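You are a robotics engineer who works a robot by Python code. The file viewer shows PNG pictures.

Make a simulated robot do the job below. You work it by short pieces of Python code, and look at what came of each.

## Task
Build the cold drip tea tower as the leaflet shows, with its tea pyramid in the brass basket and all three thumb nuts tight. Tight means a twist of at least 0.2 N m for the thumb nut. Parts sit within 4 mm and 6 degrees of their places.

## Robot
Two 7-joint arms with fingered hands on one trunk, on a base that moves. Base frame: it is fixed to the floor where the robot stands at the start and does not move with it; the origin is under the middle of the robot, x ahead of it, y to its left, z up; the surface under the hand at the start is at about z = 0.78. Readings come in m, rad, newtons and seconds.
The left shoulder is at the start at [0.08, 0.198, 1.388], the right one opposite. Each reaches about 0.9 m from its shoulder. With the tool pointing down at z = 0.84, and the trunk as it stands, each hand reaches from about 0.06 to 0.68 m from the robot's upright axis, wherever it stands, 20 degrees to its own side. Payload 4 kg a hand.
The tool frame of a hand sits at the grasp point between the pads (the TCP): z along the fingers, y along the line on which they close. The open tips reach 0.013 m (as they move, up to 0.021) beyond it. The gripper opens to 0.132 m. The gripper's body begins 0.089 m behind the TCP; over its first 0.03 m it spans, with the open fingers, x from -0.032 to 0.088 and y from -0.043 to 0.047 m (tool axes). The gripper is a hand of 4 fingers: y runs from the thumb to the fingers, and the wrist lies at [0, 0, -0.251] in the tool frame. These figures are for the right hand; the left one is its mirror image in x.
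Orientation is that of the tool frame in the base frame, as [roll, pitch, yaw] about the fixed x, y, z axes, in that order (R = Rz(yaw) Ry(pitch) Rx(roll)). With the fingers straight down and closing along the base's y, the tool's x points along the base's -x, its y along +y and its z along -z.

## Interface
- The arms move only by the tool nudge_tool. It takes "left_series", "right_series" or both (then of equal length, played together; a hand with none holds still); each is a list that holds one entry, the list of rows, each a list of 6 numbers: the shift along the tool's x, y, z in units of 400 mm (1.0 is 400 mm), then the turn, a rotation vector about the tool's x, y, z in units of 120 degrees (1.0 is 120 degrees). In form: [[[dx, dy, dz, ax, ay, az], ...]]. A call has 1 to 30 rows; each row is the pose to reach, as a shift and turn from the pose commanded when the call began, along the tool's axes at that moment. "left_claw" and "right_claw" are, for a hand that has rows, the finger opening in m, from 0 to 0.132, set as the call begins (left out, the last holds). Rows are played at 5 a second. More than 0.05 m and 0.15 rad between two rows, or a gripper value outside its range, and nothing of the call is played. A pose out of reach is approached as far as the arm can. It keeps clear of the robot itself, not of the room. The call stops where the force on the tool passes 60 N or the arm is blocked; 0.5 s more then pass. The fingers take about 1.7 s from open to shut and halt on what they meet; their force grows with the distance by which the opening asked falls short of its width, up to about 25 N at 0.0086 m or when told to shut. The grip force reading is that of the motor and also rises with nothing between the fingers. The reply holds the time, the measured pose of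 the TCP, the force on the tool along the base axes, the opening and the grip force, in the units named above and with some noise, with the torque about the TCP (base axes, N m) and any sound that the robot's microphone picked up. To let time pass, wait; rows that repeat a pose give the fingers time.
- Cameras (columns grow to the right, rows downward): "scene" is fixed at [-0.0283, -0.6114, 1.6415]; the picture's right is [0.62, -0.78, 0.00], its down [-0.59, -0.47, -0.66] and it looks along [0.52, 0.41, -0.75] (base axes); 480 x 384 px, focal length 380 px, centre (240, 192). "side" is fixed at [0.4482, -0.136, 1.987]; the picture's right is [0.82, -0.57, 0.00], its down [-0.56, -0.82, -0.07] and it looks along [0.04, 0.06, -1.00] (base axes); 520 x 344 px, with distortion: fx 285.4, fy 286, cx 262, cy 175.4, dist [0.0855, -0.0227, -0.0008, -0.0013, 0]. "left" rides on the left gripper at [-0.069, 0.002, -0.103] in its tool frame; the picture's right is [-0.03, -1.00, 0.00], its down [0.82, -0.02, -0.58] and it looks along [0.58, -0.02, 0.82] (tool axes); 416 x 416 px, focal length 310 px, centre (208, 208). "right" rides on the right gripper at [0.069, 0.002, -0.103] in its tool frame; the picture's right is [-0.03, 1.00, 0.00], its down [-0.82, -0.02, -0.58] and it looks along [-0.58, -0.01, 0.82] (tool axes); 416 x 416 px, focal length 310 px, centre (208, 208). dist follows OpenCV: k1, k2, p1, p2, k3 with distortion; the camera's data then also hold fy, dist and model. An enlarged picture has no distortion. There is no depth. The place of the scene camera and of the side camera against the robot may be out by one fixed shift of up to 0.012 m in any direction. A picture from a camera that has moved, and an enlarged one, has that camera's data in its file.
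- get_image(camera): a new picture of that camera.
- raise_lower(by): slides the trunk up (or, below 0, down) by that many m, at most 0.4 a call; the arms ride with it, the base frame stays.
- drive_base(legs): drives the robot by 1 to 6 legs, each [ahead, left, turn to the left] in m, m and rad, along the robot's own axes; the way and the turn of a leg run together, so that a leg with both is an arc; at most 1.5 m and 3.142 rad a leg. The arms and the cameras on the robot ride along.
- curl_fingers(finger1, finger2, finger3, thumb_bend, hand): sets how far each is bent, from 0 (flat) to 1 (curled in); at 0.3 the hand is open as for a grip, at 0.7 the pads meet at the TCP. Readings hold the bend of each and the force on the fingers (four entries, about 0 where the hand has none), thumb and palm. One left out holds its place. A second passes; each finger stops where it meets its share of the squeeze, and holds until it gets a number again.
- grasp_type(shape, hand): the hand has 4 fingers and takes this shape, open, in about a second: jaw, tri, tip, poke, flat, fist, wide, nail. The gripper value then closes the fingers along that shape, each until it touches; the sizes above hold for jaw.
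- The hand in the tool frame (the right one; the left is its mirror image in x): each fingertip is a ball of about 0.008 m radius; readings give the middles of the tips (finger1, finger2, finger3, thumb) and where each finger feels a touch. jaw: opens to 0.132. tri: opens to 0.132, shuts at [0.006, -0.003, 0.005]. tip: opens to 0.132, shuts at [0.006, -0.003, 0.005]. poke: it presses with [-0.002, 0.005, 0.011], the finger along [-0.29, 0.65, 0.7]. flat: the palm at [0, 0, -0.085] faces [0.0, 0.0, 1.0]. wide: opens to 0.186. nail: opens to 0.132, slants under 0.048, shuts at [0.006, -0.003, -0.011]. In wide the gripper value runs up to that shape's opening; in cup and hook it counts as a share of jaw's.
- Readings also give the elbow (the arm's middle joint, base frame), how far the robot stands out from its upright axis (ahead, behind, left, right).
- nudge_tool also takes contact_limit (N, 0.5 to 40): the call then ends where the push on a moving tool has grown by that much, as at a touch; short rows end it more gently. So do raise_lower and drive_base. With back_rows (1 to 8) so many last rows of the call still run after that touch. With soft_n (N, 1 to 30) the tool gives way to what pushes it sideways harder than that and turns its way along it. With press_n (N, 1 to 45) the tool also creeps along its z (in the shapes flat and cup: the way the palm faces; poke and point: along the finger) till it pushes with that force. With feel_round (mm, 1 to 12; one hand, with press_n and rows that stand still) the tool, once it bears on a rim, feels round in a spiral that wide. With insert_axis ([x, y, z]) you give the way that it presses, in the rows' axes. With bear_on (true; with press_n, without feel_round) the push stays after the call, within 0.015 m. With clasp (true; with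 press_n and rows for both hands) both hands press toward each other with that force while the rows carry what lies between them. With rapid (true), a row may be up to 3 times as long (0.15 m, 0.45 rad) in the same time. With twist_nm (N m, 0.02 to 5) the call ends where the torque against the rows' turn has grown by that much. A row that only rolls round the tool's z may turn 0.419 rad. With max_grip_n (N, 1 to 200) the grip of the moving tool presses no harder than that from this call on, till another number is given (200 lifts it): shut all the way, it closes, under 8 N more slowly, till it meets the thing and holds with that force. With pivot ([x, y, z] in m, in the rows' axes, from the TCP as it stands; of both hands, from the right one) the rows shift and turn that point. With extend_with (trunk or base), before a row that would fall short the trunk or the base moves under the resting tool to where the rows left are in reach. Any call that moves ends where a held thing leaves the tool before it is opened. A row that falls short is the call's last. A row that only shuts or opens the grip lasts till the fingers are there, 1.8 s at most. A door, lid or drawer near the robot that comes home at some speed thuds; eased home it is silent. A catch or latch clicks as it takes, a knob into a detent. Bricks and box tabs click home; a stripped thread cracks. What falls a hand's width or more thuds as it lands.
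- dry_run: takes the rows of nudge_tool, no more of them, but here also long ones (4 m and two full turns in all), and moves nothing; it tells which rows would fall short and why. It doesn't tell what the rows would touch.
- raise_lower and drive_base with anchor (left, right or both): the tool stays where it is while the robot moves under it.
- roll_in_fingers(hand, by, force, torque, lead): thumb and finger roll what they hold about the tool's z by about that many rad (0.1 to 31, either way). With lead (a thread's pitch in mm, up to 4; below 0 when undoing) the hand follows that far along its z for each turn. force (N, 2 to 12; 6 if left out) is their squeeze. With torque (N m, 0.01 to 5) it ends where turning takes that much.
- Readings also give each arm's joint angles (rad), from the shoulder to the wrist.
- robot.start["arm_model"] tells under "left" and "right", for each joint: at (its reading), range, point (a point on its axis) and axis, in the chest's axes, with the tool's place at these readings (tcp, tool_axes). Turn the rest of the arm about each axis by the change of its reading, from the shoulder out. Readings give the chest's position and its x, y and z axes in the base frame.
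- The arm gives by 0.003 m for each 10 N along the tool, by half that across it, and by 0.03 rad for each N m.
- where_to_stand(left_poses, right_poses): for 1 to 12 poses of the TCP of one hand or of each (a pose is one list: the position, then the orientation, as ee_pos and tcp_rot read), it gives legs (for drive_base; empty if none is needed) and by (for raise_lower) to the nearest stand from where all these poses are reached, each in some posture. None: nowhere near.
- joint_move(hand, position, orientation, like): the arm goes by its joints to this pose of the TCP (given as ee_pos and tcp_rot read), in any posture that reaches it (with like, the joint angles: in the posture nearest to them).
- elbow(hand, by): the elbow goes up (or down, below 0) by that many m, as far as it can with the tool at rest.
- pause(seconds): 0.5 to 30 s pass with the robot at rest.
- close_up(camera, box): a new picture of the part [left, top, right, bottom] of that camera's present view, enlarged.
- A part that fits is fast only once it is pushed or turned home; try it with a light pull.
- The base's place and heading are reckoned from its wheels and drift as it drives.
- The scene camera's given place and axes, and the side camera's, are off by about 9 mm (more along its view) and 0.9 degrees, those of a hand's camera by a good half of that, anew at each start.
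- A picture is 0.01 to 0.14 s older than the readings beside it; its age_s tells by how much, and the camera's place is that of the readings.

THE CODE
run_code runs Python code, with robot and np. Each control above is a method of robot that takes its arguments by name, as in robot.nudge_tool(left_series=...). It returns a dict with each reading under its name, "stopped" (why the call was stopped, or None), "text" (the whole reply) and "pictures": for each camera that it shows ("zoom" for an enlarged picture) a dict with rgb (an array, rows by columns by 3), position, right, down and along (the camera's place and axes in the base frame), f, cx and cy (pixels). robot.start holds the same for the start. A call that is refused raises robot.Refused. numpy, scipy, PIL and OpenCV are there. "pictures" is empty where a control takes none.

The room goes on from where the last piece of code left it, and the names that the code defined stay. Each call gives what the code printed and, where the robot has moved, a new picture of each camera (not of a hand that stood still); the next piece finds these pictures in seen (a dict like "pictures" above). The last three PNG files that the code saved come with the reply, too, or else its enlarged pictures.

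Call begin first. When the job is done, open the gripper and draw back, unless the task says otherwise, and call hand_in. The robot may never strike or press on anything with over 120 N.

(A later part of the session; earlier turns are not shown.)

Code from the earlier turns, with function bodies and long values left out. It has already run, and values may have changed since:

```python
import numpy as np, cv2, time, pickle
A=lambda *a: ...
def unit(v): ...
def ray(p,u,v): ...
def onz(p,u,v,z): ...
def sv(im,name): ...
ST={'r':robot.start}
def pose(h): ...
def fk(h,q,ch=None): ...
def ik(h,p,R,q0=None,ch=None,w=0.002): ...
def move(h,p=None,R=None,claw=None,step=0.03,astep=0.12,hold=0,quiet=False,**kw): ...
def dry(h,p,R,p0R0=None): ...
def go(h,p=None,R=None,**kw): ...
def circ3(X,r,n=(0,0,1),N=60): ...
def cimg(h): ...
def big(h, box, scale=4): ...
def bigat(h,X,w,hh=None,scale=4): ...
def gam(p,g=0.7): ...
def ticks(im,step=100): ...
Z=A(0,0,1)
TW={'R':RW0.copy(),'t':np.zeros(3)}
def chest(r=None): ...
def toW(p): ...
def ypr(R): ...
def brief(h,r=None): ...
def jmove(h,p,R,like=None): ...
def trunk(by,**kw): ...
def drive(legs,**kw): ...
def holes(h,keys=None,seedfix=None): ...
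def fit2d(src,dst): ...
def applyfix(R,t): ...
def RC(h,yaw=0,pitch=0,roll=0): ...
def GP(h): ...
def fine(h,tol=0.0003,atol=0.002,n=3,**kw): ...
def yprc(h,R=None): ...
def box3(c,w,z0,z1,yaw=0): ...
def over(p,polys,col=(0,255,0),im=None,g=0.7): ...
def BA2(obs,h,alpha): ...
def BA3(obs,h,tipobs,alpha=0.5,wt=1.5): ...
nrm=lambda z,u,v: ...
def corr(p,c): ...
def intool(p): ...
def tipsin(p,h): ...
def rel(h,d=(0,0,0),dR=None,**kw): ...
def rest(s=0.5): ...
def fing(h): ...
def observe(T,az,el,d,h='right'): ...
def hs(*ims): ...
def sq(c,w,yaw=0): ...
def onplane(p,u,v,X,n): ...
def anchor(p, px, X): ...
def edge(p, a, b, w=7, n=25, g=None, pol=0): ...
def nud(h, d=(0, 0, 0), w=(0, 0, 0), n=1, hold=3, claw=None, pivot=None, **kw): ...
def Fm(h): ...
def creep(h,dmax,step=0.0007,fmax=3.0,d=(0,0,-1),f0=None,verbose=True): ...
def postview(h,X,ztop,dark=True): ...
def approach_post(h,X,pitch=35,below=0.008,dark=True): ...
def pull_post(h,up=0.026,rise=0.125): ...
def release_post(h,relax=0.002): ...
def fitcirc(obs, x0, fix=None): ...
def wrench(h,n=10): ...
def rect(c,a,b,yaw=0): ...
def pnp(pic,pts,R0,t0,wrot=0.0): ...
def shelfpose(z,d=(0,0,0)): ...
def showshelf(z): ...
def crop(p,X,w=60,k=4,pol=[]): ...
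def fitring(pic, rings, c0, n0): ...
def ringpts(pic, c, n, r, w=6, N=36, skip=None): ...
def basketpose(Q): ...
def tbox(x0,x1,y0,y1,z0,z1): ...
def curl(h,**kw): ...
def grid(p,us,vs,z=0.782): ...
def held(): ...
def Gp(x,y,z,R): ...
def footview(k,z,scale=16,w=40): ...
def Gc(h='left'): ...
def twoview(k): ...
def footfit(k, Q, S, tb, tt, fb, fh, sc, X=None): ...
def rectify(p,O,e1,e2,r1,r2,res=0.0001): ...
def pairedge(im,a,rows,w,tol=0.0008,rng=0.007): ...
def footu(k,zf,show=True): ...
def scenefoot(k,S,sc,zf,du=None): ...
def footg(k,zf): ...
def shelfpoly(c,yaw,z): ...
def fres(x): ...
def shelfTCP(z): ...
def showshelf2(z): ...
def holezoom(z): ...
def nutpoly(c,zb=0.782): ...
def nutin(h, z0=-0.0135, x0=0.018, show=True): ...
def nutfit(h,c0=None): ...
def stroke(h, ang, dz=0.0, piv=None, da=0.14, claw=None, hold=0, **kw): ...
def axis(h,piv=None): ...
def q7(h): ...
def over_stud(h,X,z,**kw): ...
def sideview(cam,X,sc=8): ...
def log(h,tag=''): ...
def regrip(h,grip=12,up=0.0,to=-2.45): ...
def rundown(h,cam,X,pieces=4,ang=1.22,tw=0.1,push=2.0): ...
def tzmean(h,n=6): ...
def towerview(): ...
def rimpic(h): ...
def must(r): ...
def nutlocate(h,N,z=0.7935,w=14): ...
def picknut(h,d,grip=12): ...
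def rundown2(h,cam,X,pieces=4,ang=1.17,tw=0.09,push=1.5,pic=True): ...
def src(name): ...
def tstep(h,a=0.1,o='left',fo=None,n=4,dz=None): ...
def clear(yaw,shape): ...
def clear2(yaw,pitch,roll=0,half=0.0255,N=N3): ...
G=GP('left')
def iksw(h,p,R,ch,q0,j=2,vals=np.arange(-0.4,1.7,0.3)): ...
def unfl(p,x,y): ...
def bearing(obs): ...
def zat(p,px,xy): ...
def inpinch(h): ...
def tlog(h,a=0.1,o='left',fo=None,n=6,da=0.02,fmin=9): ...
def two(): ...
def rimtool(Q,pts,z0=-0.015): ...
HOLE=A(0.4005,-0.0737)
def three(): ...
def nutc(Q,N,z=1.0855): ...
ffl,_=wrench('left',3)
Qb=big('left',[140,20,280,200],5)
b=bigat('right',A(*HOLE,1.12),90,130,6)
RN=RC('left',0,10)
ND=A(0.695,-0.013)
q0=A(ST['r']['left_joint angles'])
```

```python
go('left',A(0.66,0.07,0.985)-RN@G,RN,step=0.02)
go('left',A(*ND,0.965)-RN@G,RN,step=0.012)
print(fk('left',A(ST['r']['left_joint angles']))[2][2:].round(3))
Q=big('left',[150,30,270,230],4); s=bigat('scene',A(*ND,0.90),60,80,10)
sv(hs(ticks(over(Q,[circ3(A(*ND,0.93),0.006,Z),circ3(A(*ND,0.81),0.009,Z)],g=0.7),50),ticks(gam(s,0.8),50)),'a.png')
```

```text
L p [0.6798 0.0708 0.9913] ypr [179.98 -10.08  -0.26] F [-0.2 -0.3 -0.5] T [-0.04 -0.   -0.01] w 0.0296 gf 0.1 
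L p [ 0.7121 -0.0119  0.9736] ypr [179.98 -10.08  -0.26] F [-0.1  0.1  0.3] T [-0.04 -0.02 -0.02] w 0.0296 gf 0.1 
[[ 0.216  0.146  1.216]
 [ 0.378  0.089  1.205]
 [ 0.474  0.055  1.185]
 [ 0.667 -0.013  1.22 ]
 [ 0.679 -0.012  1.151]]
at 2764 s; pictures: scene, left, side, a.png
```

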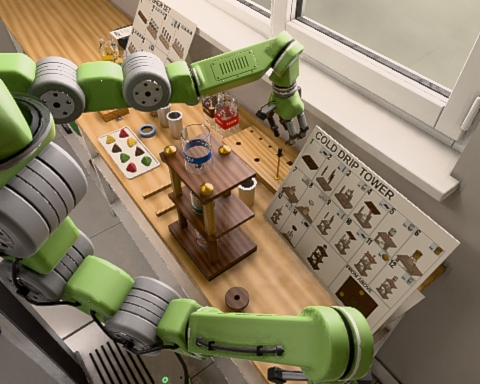

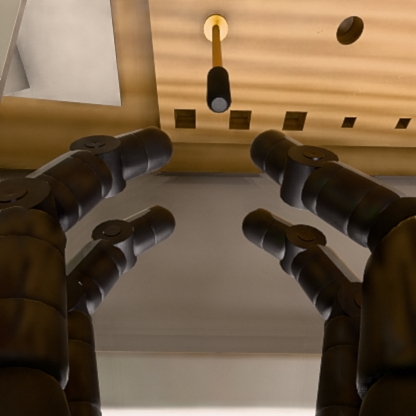

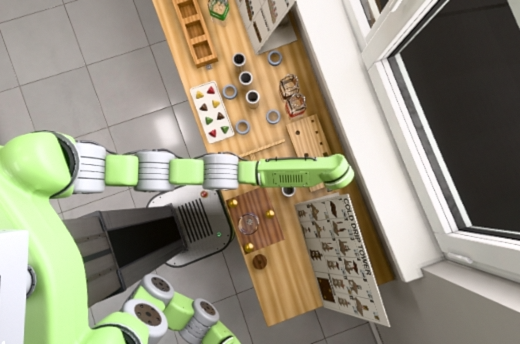

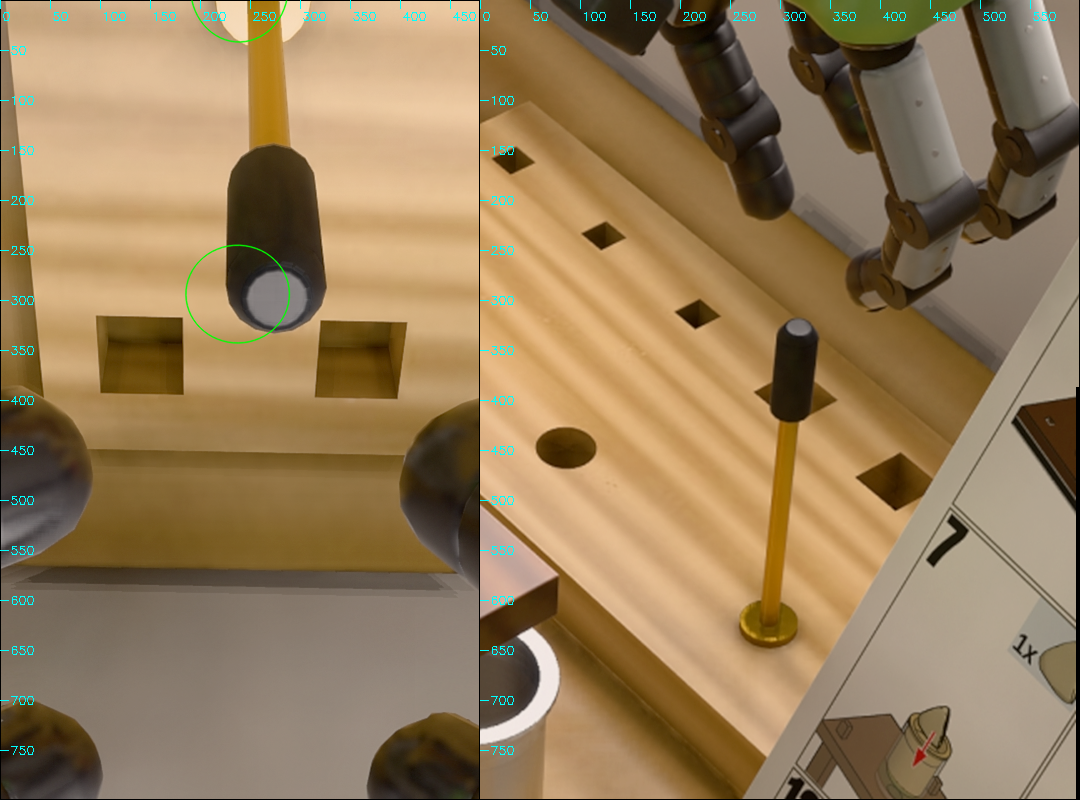

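```python
Q0=big('left',[180,5,255,125],6)
sv(ticks(gam(Q0,0.7),50),'a.png')
col=onz(cimg('left'),216,27,0.809); o,dd=ray(Q,276,298); t=(col[:2]-o[:2])@dd[:2]/(dd[:2]@dd[:2]); top=o+t*dd; print(col,top)
must(rel('left',[col[0]-ND[0],top[1]-ND[1],-0.018],step=0.006))
Q1=big('left',[170,5,250,165],4.5)
sv(hs(ticks(gam(Q0,0.7),50),ticks(gam(Q1,0.7),50)),'a.png')
```

```text
[ 0.695  -0.0084  0.809 ] [ 0.695  -0.0086  0.9303]
L p [ 0.7136 -0.0083  0.9552] ypr [179.98  -9.97  -0.26] F [0.2 1.1 0.1] T [-0.05 -0.04  0.03] w 0.0296 gf 0.0
at 2765 s; pictures: scene, left, side, a.png
```

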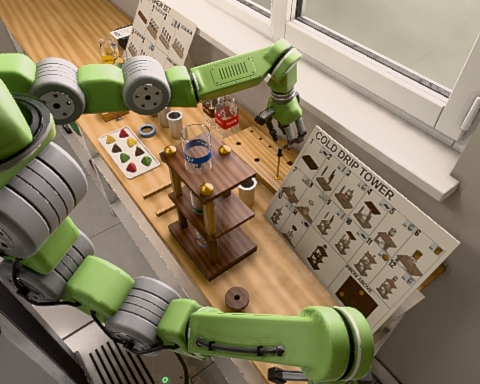

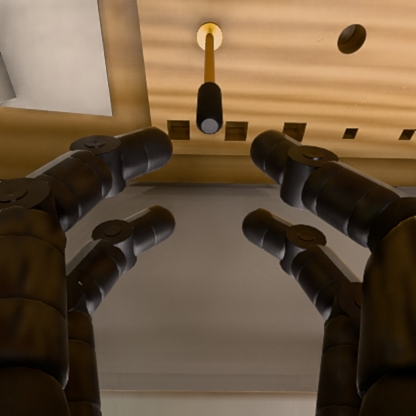

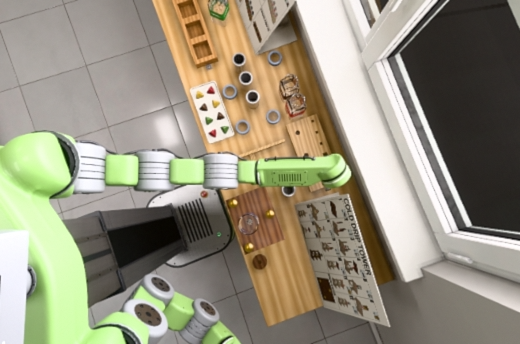

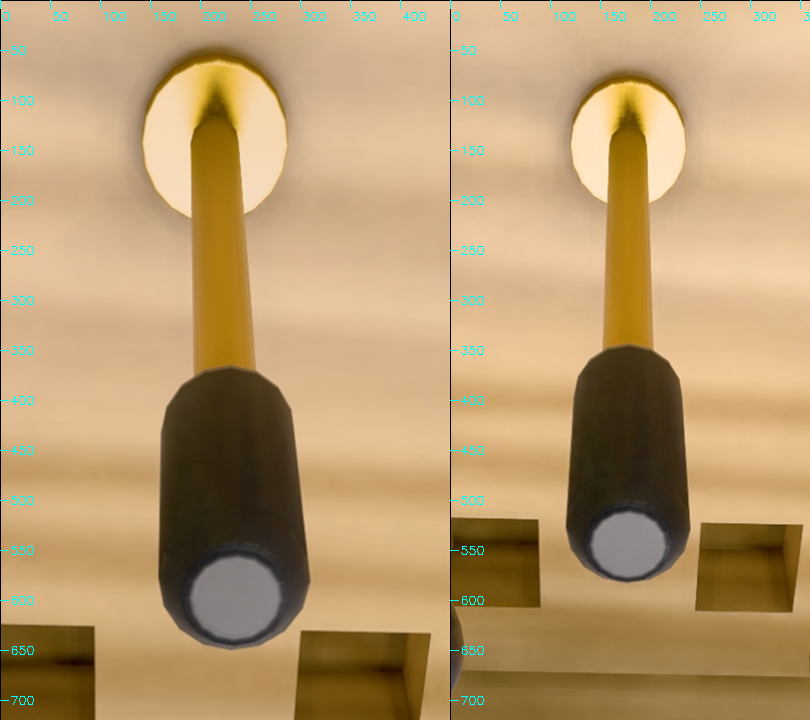

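```python
for P,cp,tp in [(Q0,(215,140),(235,598)),(Q1,(178,143),(178,545))]:
    col=onz(P,*cp,0.8095); o,dd=ray(P,*tp); t=(col[:2]-o[:2])@dd[:2]/(dd[:2]@dd[:2]); top=o+t*dd; print(col,top,P['pt']+P['Rt']@G)
gp=Q1['pt']+Q1['Rt']@G
move('left',claw=0.022,hold=3,quiet=True)
must(rel('left',[col[0]-gp[0],top[1]-gp[1],top[2]-0.013-gp[2]],step=0.006,hold=2))
Q2=big('left',[150,15,275,200],4); s=bigat('scene',A(*ND,0.915),36,40,18)
P=Q2; gp=P['pt']+P['Rt']@G
sv(hs(ticks(over(Q2,[circ3(gp+A(0,0,0.013),0.0036,Z),circ3(gp,0.006,Z),circ3(A(gp[0],gp[1],0.8095),0.009,Z)],g=0.7),50),ticks(gam(s,0.7),50)),'a.png'); print(gp); fing('left')
```

```text
[ 0.6957 -0.0085  0.8095] [ 0.6957 -0.0084  0.929 ] [ 0.6959 -0.0122  0.9658]
[ 0.6963 -0.0091  0.8095] [ 0.6963 -0.009   0.9291] [ 0.6963 -0.0083  0.9467]
L p [ 0.712  -0.0081  0.9242] ypr [-179.91  -10.08   -0.21] F [ 0.4  0.8 -0.3] T [0.   0.02 0.05] w 0.0218 gf 0.1 
[ 0.6963 -0.0087  0.9161]
  ff [0.0, 0.0, 0.0, 0.0, 0.1, 0.1] tips [[-0.0183, 0.0186, 0.0049], [0.0181, 0.0187, 0.0043], [0.0186, -0.0194, 0.0045], [-0.0194, -0.0186, 0.0053]] {'left_touch': [[-0.0159, 0.0245, 0.0047], [0.0162, 0.024, 0.004], [0.016, -0.0235, 0.0052], [-0.0167, -0.0237, 0.0046]]}
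at 2768 s; pictures: scene, left, side, a.png
```

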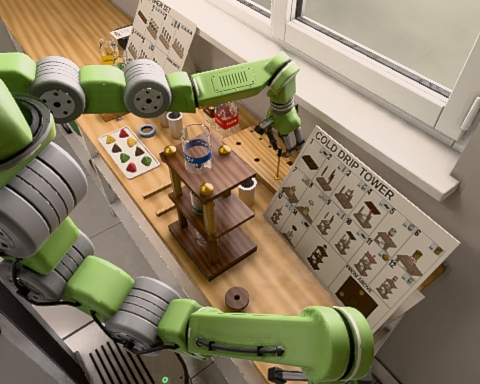

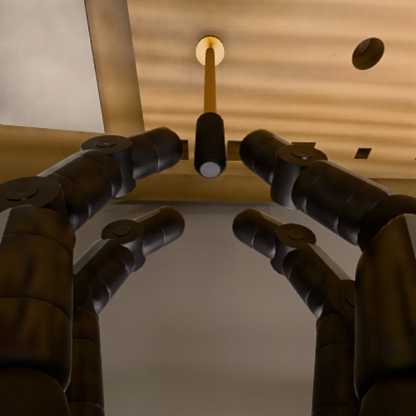

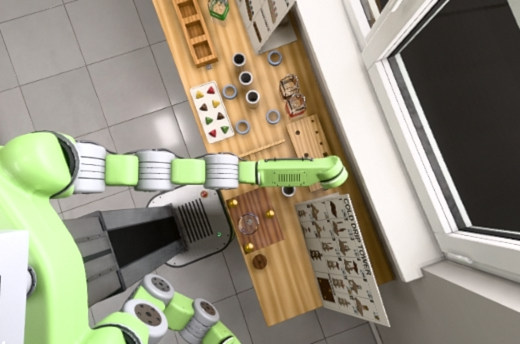

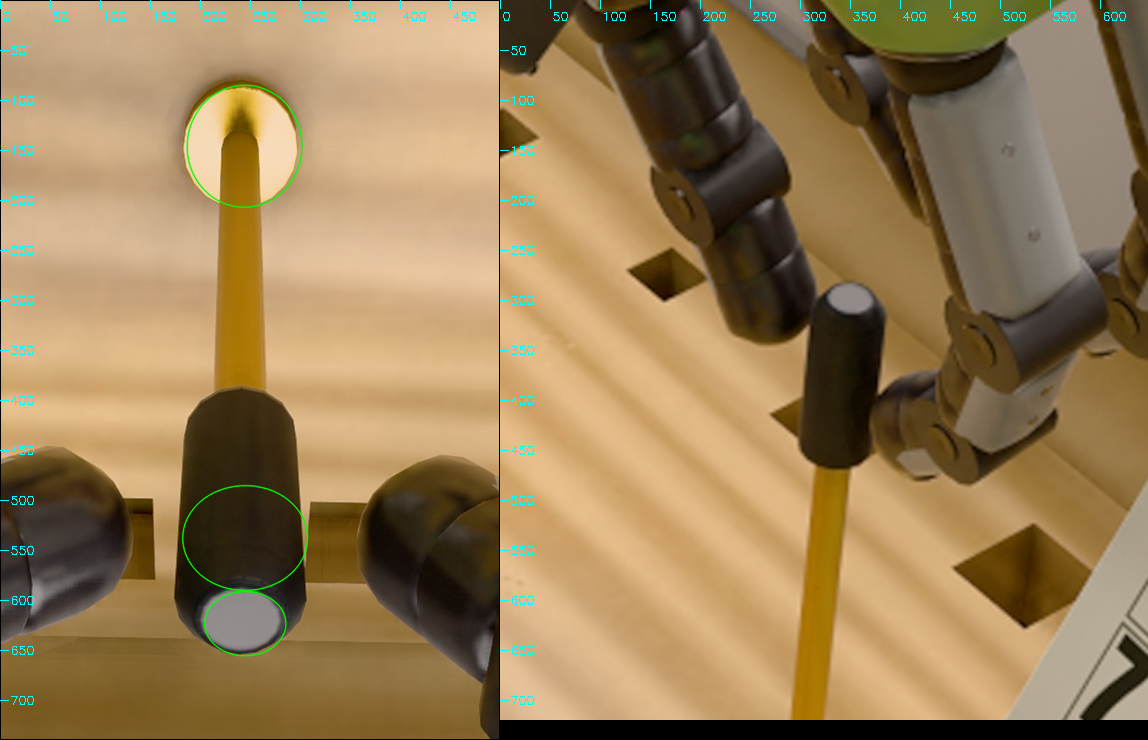

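```python
nud('left',[-0.0001,-0.0004,0]); fl0,tl0=wrench('left',3)
r=move('left',claw=0.0,hold=10,max_grip_n=6); fing('left'); print((Fm('left')-fl0).round(1))
Qg=intool(big('left',[160,15,260,200],4))
must(rel('left',[0,0,0.01],step=0.002,hold=3)); print((Fm('left')-fl0).round(1))
must(rel('left',[0,0,0.03],step=0.005,hold=3)); print((Fm('left')-fl0).round(1)); fing('left')
Qh=intool(big('left',[160,15,260,200],4)); s=bigat('scene',A(*ND,0.89),50,90,8)
sv(hs(ticks(gam(Qg,0.7),50),ticks(gam(Qh,0.7),50),ticks(gam(s,0.7),50)),'a.png')
```

```text
L p [ 0.713  -0.0095  0.9247] ypr [-179.97  -10.08   -0.21] F [-0.6 -0.4  0.6] T [ 0.04 -0.01 -0.01] w 0.0046 gf 6.0 
  ff [4.6, 0.0, 0.1, 0.0, 4.6, 0.0] tips [[-0.0177, 0.0129, 0.0051], [0.0179, 0.0057, 0.0042], [0.0175, -0.0068, 0.0053], [-0.0189, -0.0106, 0.0051]] {'left_touch': [[-0.0196, 0.0065, 0.0047], None, None, [-0.0196, -0.0055, 0.0046]]}
[-0.   0.1  0.3]
L p [ 0.7136 -0.0088  0.9341] ypr [-179.97  -10.08   -0.21] F [ 0.8 -0.2 -0.5] T [ 0.02 -0.04 -0.03] w 0.0046 gf 6.0 
[ 0.2 -0.1  0.1]
L p [ 0.7122 -0.0084  0.9649] ypr [-179.97  -10.08   -0.21] F [ 0.  -0.1  0.1] T [ 0.    0.   -0.01] w 0.0046 gf 6.5 
[0.1 0.1 0. ]
  ff [4.5, 0.1, 0.0, 0.0, 4.6, 0.0] tips [[-0.0177, 0.0129, 0.0051], [0.0179, 0.0057, 0.0042], [0.0175, -0.0068, 0.0053], [-0.0189, -0.0106, 0.0051]] {'left_touch': [[-0.0188, 0.0072, 0.0047], None, None, [-0.0195, -0.0055, 0.0054]]}
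at 2776 s; pictures: scene, left, side, a.png
```

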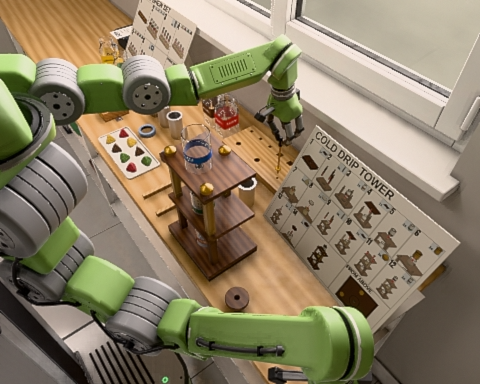

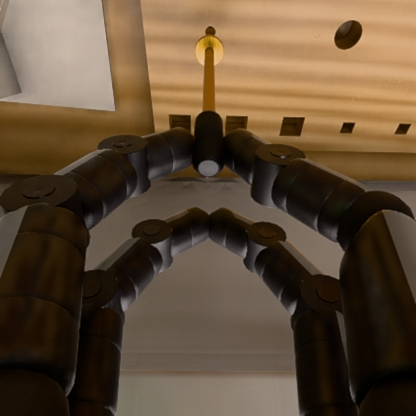

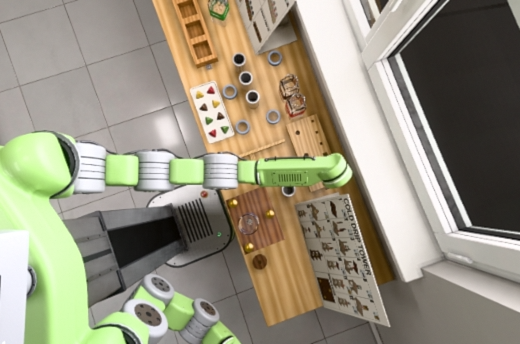

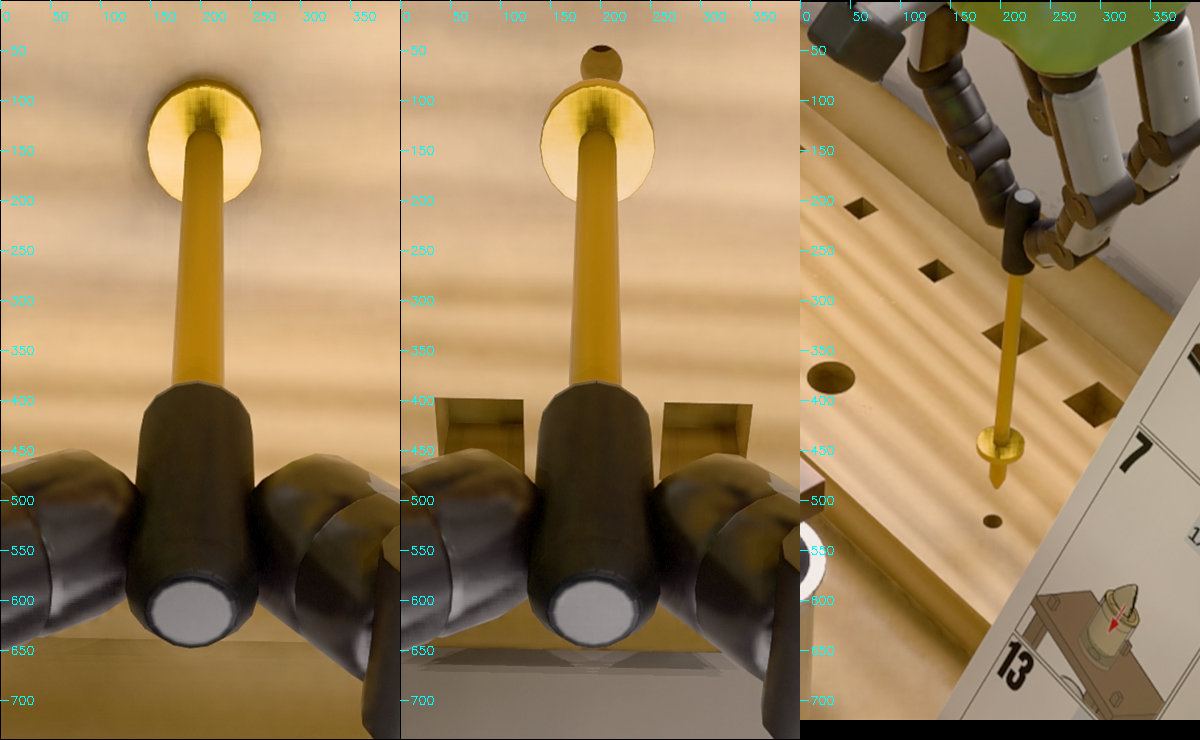

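```python
must(rel('left',[0,0.01,0.02],step=0.008))
go('left',A(0.68,0.08,1.02),step=0.012); go('left',A(0.60,0.17,1.04),step=0.012); fing('left')
must(trunk(1.432-chest()[0][2])); brief('left')
c,Rc=chest(); q0=A(ST['r']['left_joint angles'])
for du in (-0.17,-0.2,-0.22,-0.24,-0.26):
  for yaw in (0,-30):
    R=RC('left',yaw,10)
    print(du,yaw,[round(ik('left',A(0.4025,-0.071,z)-R@G,R,q0=q0,ch=(A(c[0]+du,c[1],1.43),Rc),w=0.0003)[1],4) for z in (1.185,1.25,1.31,1.325)],[round(ik('left',A(0.40,v,1.31)-R@G,R,q0=q0,ch=(A(c[0]+du,c[1],1.43),Rc),w=0.0003)[1],4) for v in (0.0,0.05)])
Qi=intool(big('left',[160,15,260,200],4)); sv(hs(ticks(gam(Qh,0.7),50),ticks(gam(Qi,0.7),50)),'a.png')
```

```text
L p [0.7118 0.0008 0.9843] ypr [-179.97  -10.08   -0.21] F [-0.1 -0.  -0.1] T [-0.01  0.03  0.01] w 0.0046 gf 6.0 
L p [0.6805 0.0803 1.0197] ypr [-179.97  -10.08   -0.09] F [ 0.7  0.5 -0.4] T [0.04 0.   0.03] w 0.0046 gf 6.6 
L p [0.6003 0.1718 1.0392] ypr [-179.97  -10.08   -0.21] F [-0.2 -0.  -0.7] T [ 0.    0.02 -0.01] w 0.0046 gf 6.1 
  ff [4.6, 0.0, 0.0, 0.0, 4.6, 0.1] tips [[-0.0177, 0.0129, 0.0051], [0.0179, 0.0057, 0.0042], [0.0175, -0.0068, 0.0053], [-0.0189, -0.0106, 0.0051]] {'left_touch': [[-0.0188, 0.0069, 0.0054], None, None, [-0.0192, -0.0049, 0.0048]]}
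chest [ 0.0056 -0.0064  1.4278] None
L p [0.6012 0.1707 1.1621] ypr [-179.97   -9.97   -0.09] F [-0.3  0.4 -0.5] T [ 0.01 -0.01  0.  ] w 0.0052 gf 6.1 
-0.17 0 [0.0, 0.0, 0.0, 0.0] [0.0, 0.0]
-0.17 -30 [0.0, 0.0, 0.0, 0.0] [0.0, 0.0]
-0.2 0 [0.0, 0.0, 0.0, 0.0] [0.0, 0.0]
-0.2 -30 [0.0, 0.0, 0.0, 0.0] [0.0, 0.0]
-0.22 0 [0.0, 0.0, 0.0, 0.0] [0.0, 0.0]
-0.22 -30 [0.0, 0.0, 0.0, 0.0] [0.0, 0.0]
-0.24 0 [0.0, 0.0, 0.0, 0.0] [0.0, 0.0]
-0.24 -30 [0.0, 0.0, 0.0, 0.0] [0.0, 0.0]
-0.26 0 [0.0, 0.0, 0.0, 0.0] [0.0, 0.0]
-0.26 -30 [0.0, 0.0, 0.0, 0.0] [0.0, 0.0]
at 2785 s; pictures: scene, right, left, side, a.png
```

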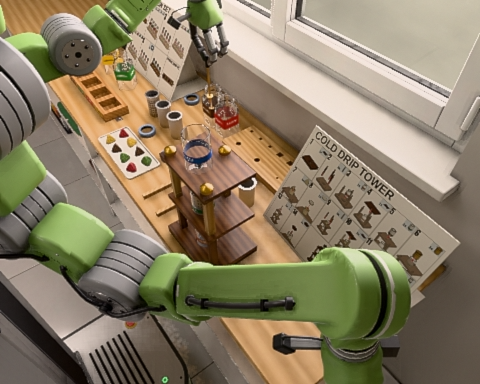

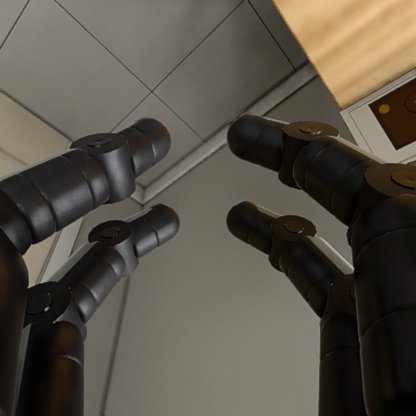

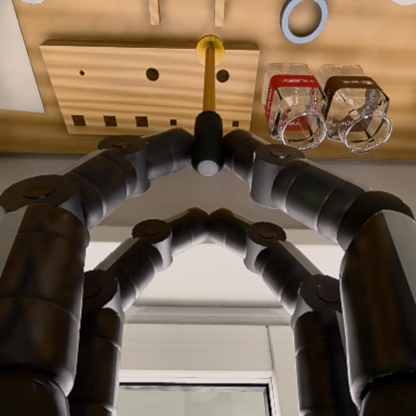

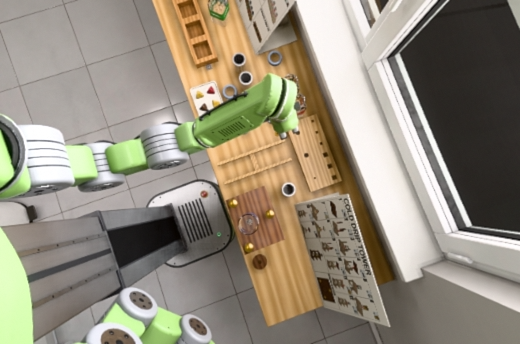

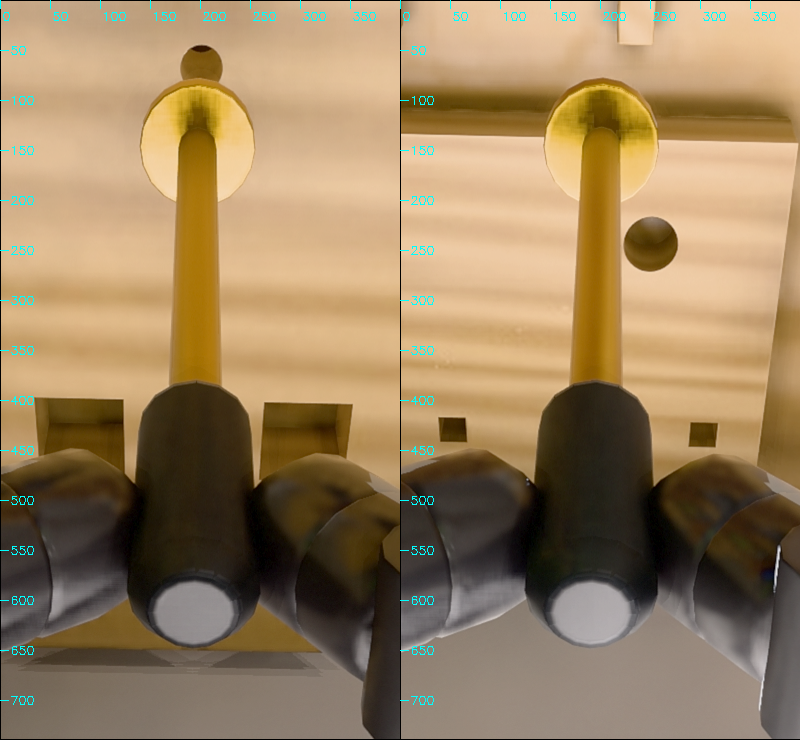

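```python
must(drive([[-0.20,0,0]])); brief('left'); brief('right'); fing('left')
p,R=observe(A(*HOLE,1.105),48,12,0.31,'right'); print(p)
go('right',A(0.25,-0.38,1.12),RC('right',10,30),step=0.03,claw=0.05)
go('right',p,R,step=0.025); print(np.round(ST['r']['right_joint angles'],2),TW['R']@A(ST['r']['right_elbow'])+TW['t'])
RN2=RC('left',-10,10)
go('left',A(0.42,0.10,1.21),RN2,step=0.012)
go('left',A(0.42,0.04,1.322),RN2,step=0.012); print(np.round(ST['r']['left_joint angles'],2))
print(dry('left',A(0.402,-0.071,1.315)-RN2@G,RN2)[:80])
```

```text
odo [-0.1953, 0.0411, -0.227] None
L p [0.4025 0.1639 1.164 ] ypr [-179.97  -10.14   -0.21] F [-0.2  0.3 -0.8] T [0.02 0.01 0.02] w 0.0052 gf 6.0 
R p [ 0.1456 -0.561   1.0711] ypr [-39.76  10.37   0.15] F [-0.4  0.7 -0.1] T [0.02 0.   0.01] w 0.0195 gf 0.0 
  ff [5.0, 0.0, 0.0, 0.1, 5.0, 0.0] tips [[-0.0177, 0.0129, 0.0051], [0.0179, 0.0057, 0.0042], [0.0175, -0.0068, 0.0053], [-0.0194, -0.0099, 0.0048]] {'left_touch': [[-0.0188, 0.0066, 0.0047], None, None, [-0.0195, -0.0056, 0.0046]]}
[ 0.2772 -0.2072  1.1403]
R p [ 0.2525 -0.3786  1.1194] ypr [10.08 30.02  0.03] F [ 0.6  0.5 -0.1] T [-0.02 -0.03  0.02] w 0.05 gf 0.1 
R p [ 0.2783 -0.2072  1.1397] ypr [48.2  42.46 -0.15] F [ 0.1  1.1 -0.4] T [-0.02 -0.03  0.  ] w 0.05 gf 0.0 
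[ 0.46 -0.37  0.94  1.8   2.86  2.6  -0.3 ] [-0.0524 -0.232   1.1324]
L p [0.4171 0.0986 1.2099] ypr [169.95  -9.91  -0.21] F [-0.   0.1 -1.6] T [ 0.02 -0.04  0.  ] w 0.0052 gf 6.3 
L p [0.4186 0.0394 1.322 ] ypr [170.06  -9.91  -0.21] F [ 0.6 -0.5 -0.2] T [-0.01  0.01  0.  ] w 0.0052 gf 5.9 
[-0.3   0.81  1.33  0.08  1.89  2.79  0.44]
every row is in reach
left fingertips at the last pose, as now bent (base frame)
at 2796 s; pictures: scene, right, left, side
```

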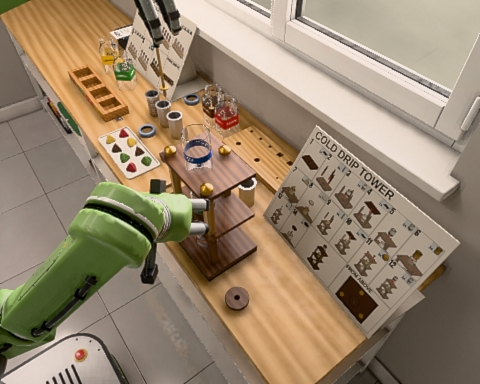

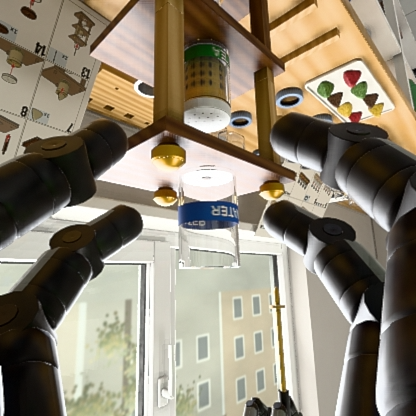

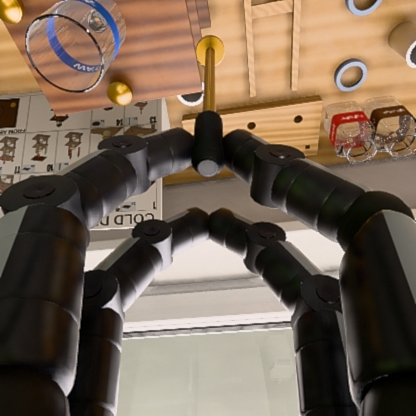

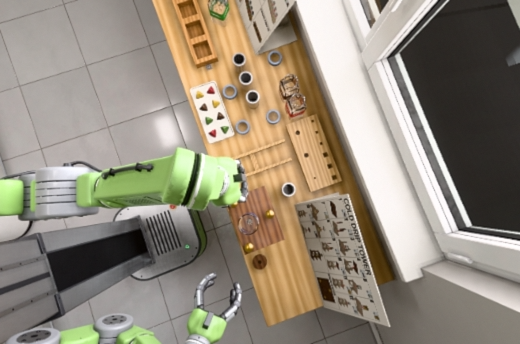

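```python
go('left',A(0.402,-0.072,1.315)-RN2@G,RN2,step=0.012,hold=2)
b=bigat('right',A(*HOLE,1.17),90,210,4); a=big('left',[140,0,280,190],4.4); s=bigat('scene',A(*HOLE,1.17),60,110,7.6)
sv(hs(ticks(gam(b,0.9)[::-1,::-1].copy(),50),ticks(gam(s,0.8),50),ticks(gam(a,0.8),50)),'a.png')
```

```text
L p [ 0.4167 -0.0748  1.3242] ypr [169.95 -10.03  -0.21] F [-0.5 -0.2  0.6] T [ 0.02 -0.03  0.05] w 0.0052 gf 5.8
at 2799 s; pictures: scene, left, side, a.png
```

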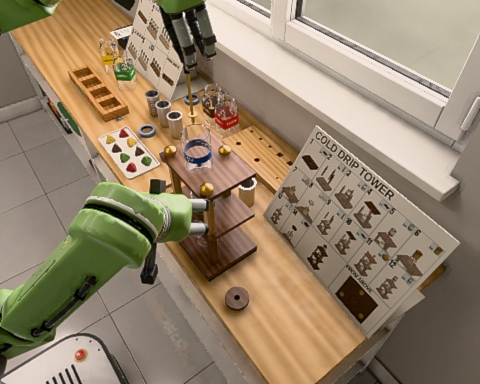

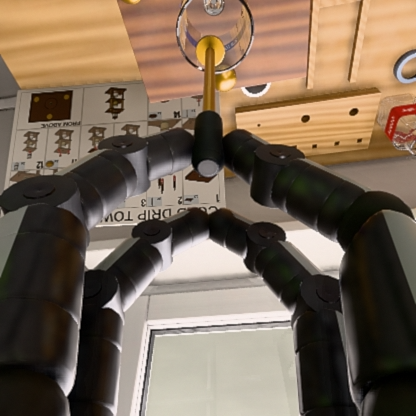

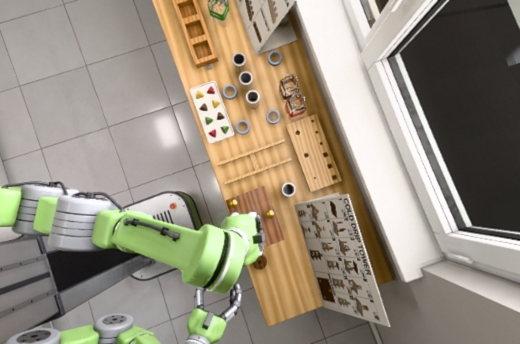

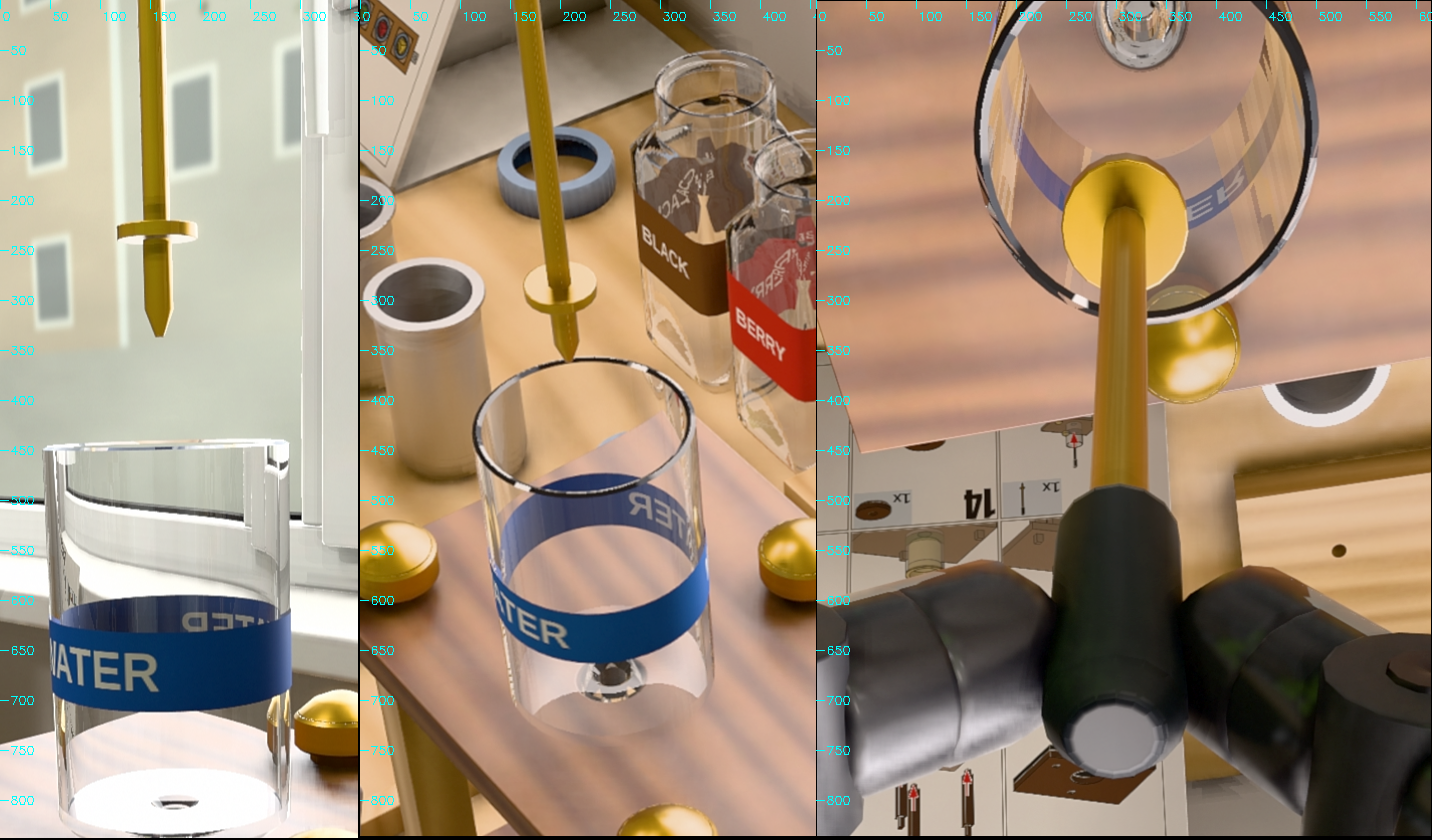

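```python
x,e=fitcirc([(a,[(158,125),(502,125),(330,323),(266,310)])],[0.402,-0.07,1.165,0.0292],fix={3:0.0292}); print('rim',x,e)
gp=a['pt']+a['Rt']@G; col=onz(a,308,228,gp[2]-0.1062); print('collar',col,'pinch',gp)
d=x[:2]-col[:2]; print(d)
# check with right camera bearing
def lat(p,px,flip=True):
    o,dd=ray(p,*(unfl(p,*px) if flip else px)); n=unit(A(-dd[1],dd[0])); return (o[:2]-HOLE)@n,n
print(lat(b,(160,336)),lat(b,(167.5,445)),lat(b,(175,803)))
print(lat(s,(209,362),False),lat(s,(224,426),False))
```

```text
rim [ 0.4044 -0.0688  1.1604  0.0292] 0.03
collar [ 0.3999 -0.0719  1.2107] pinch [ 0.4002 -0.0714  1.3169]
[0.0045 0.003 ]
(np.float64(0.004125991840044687), array([-0.7346,  0.6785])) (np.float64(0.003031968864374364), array([-0.732 ,  0.6813])) (np.float64(0.003369206870306925), array([-0.7328,  0.6804]))
(np.float64(0.0032875243730914687), array([-0.8794,  0.4761])) (np.float64(0.0012478537272417433), array([-0.8777,  0.4792]))
at 2799 s; pictures: none, as the robot has not moved
```

```python
must(rel('left',[0.004,0.0028,-0.015],step=0.006))
must(rel('left',[0,0,-0.05],step=0.008,contact_limit=1.5))
must(rel('left',[0,0,-0.04],step=0.006,contact_limit=1.5))
def three():
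    b=bigat('right',A(*HOLE,1.10),76,80,8); a=big('left',[150,0,270,110],5); s=bigat('scene',A(*HOLE,1.095),36,44,14)
    sv(hs(ticks(gam(b,0.9)[::-1,::-1].copy(),50),ticks(gam(s,0.8),50),ticks(gam(a,0.8),50)),'a.png'); return a,b,s
a,b,s=three()
```

```text
L p [ 0.4202 -0.0722  1.3105] ypr [170.06 -10.03  -0.21] F [ 0.5 -0.2  0. ] T [0.02 0.03 0.04] w 0.0052 gf 6.3 
L p [ 0.4206 -0.0728  1.2587] ypr [170.06 -10.03  -0.21] F [-0.5  0.4 -0.7] T [ 0.   -0.05  0.02] w 0.0052 gf 6.0 
L p [ 0.4203 -0.0707  1.218 ] ypr [169.95  -9.91  -0.21] F [-0.1 -0.4 -1.2] T [0.02 0.01 0.04] w 0.0052 gf 5.6
at 2805 s; pictures: scene, left, side, a.png
```

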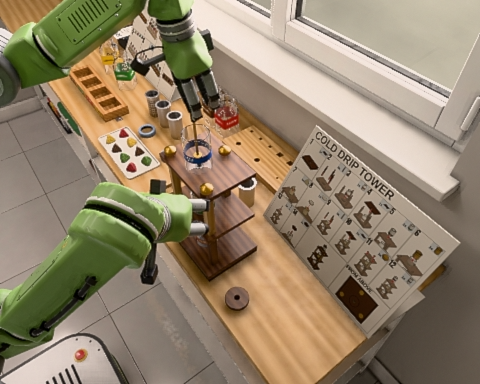

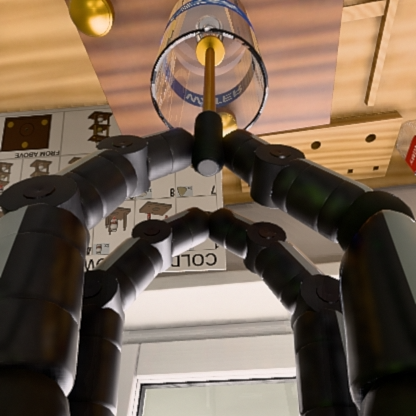

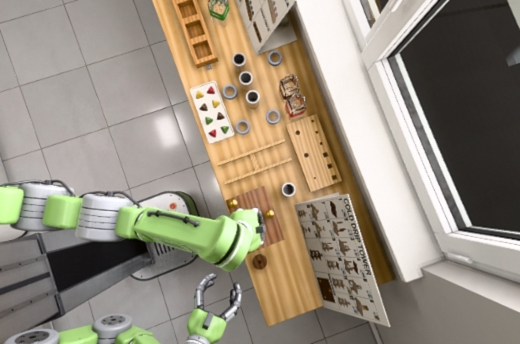

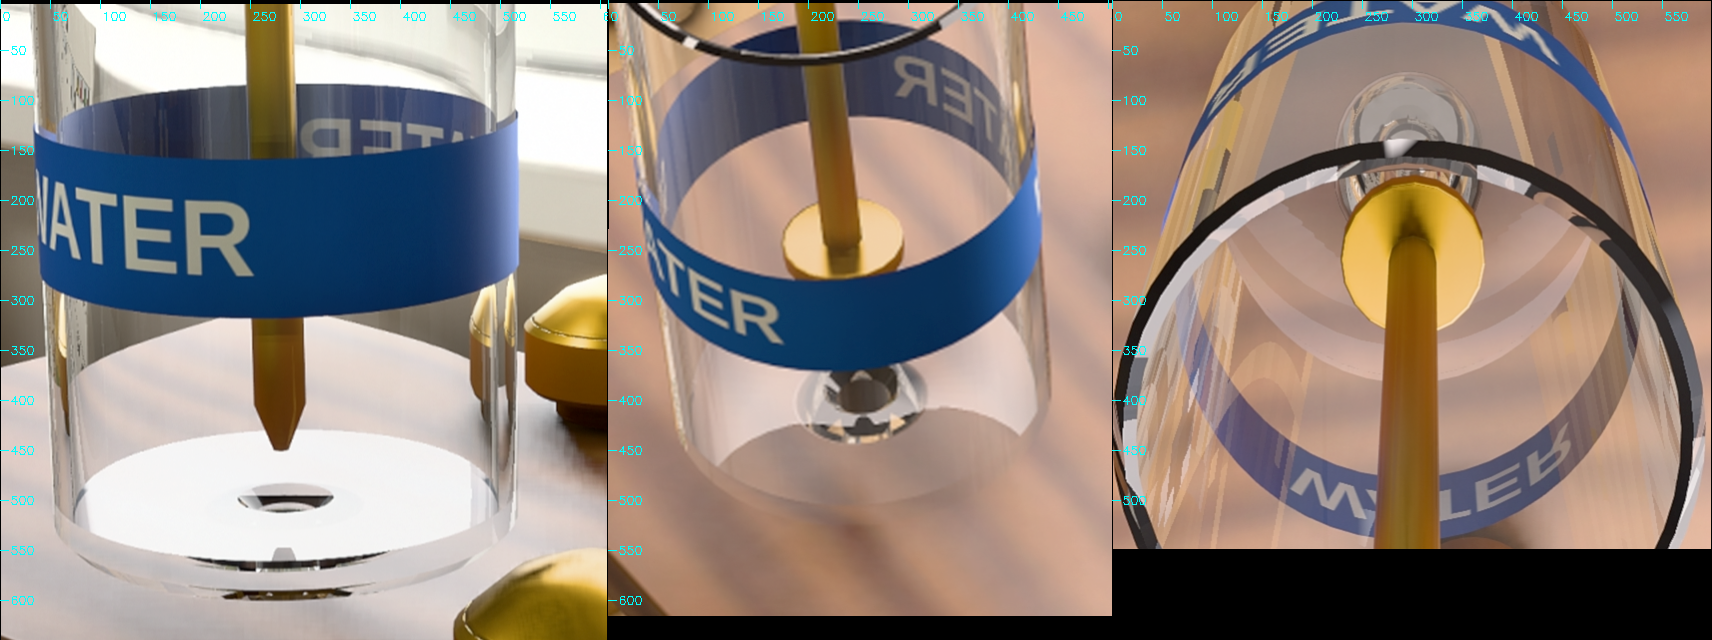

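```python
nud('left',[0.0002,-0.0004,0]); ffl,_=wrench('left',3)
s_,F=creep('left',0.014,0.002,0.8,f0=ffl); a,b,s=three()
```

```text
creep [(2.0, [-0.1, 0.3, -0.2]), (4.0, [0.4, 0.5, -0.1]), (6.0, [0.1, -0.1, -0.2]), (8.0, [0.3, 0.2, -0.3]), (10.0, [0.1, 0.3, -0.4]), (12.0, [0.5, 0.1, 0.0]), (14.0, [0.0, 0.3, -0.2])]
at 2814 s; pictures: scene, left, side, a.png
```

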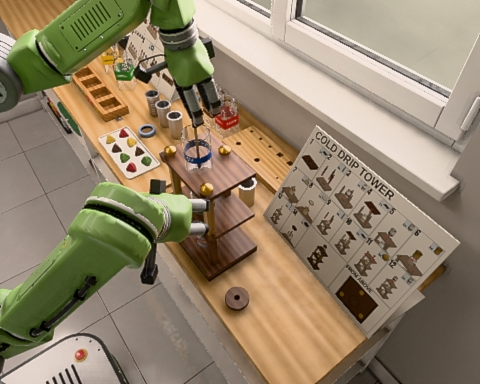

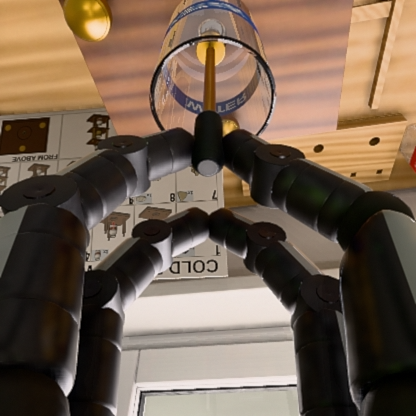

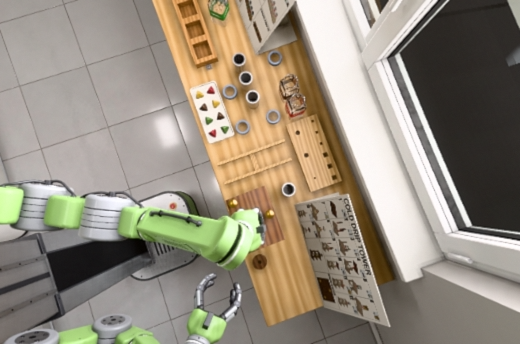

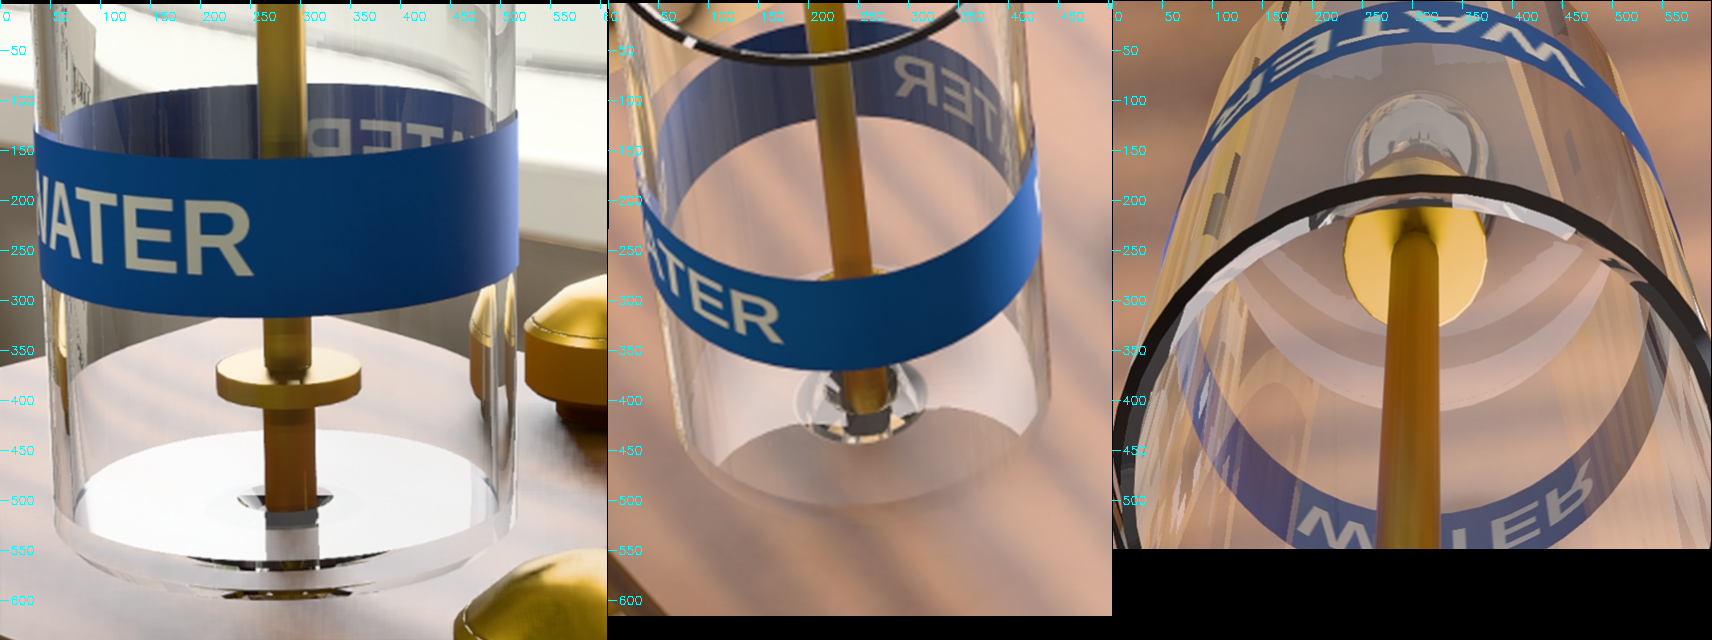

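```python
nud('left',[-0.0003,0.0007,0])
s_,F=creep('left',0.010,0.002,0.8,f0=ffl)
if F[2]<0.8: s_,F=creep('left',0.006,0.0007,0.7,f0=ffl)
a,b,s=three(); brief('left')
```

```text
creep [(2.0, [0.5, 0.2, -0.2]), (4.0, [0.3, 0.1, -0.6]), (6.0, [0.0, 0.2, 0.0]), (8.0, [-0.1, 0.4, -0.1]), (10.0, [0.2, 0.0, -0.2])] 
creep [(0.7, [0.1, 0.4, -0.1]), (1.4, [0.4, 0.3, -0.4]), (2.1, [0.3, -0.2, -0.2]), (2.8, [0.4, 0.1, -0.1]), (3.5, [-0.0, 0.4, 0.6]), (4.2, [0.0, 0.2, 2.1])] 
L p [ 0.4214 -0.0717  1.1921] ypr [169.95  -9.91  -0.21] F [0.7 0.1 1.9] T [-0.01 -0.   -0.03] w 0.0046 gf 5.8
at 2825 s; pictures: scene, left, side, a.png
```

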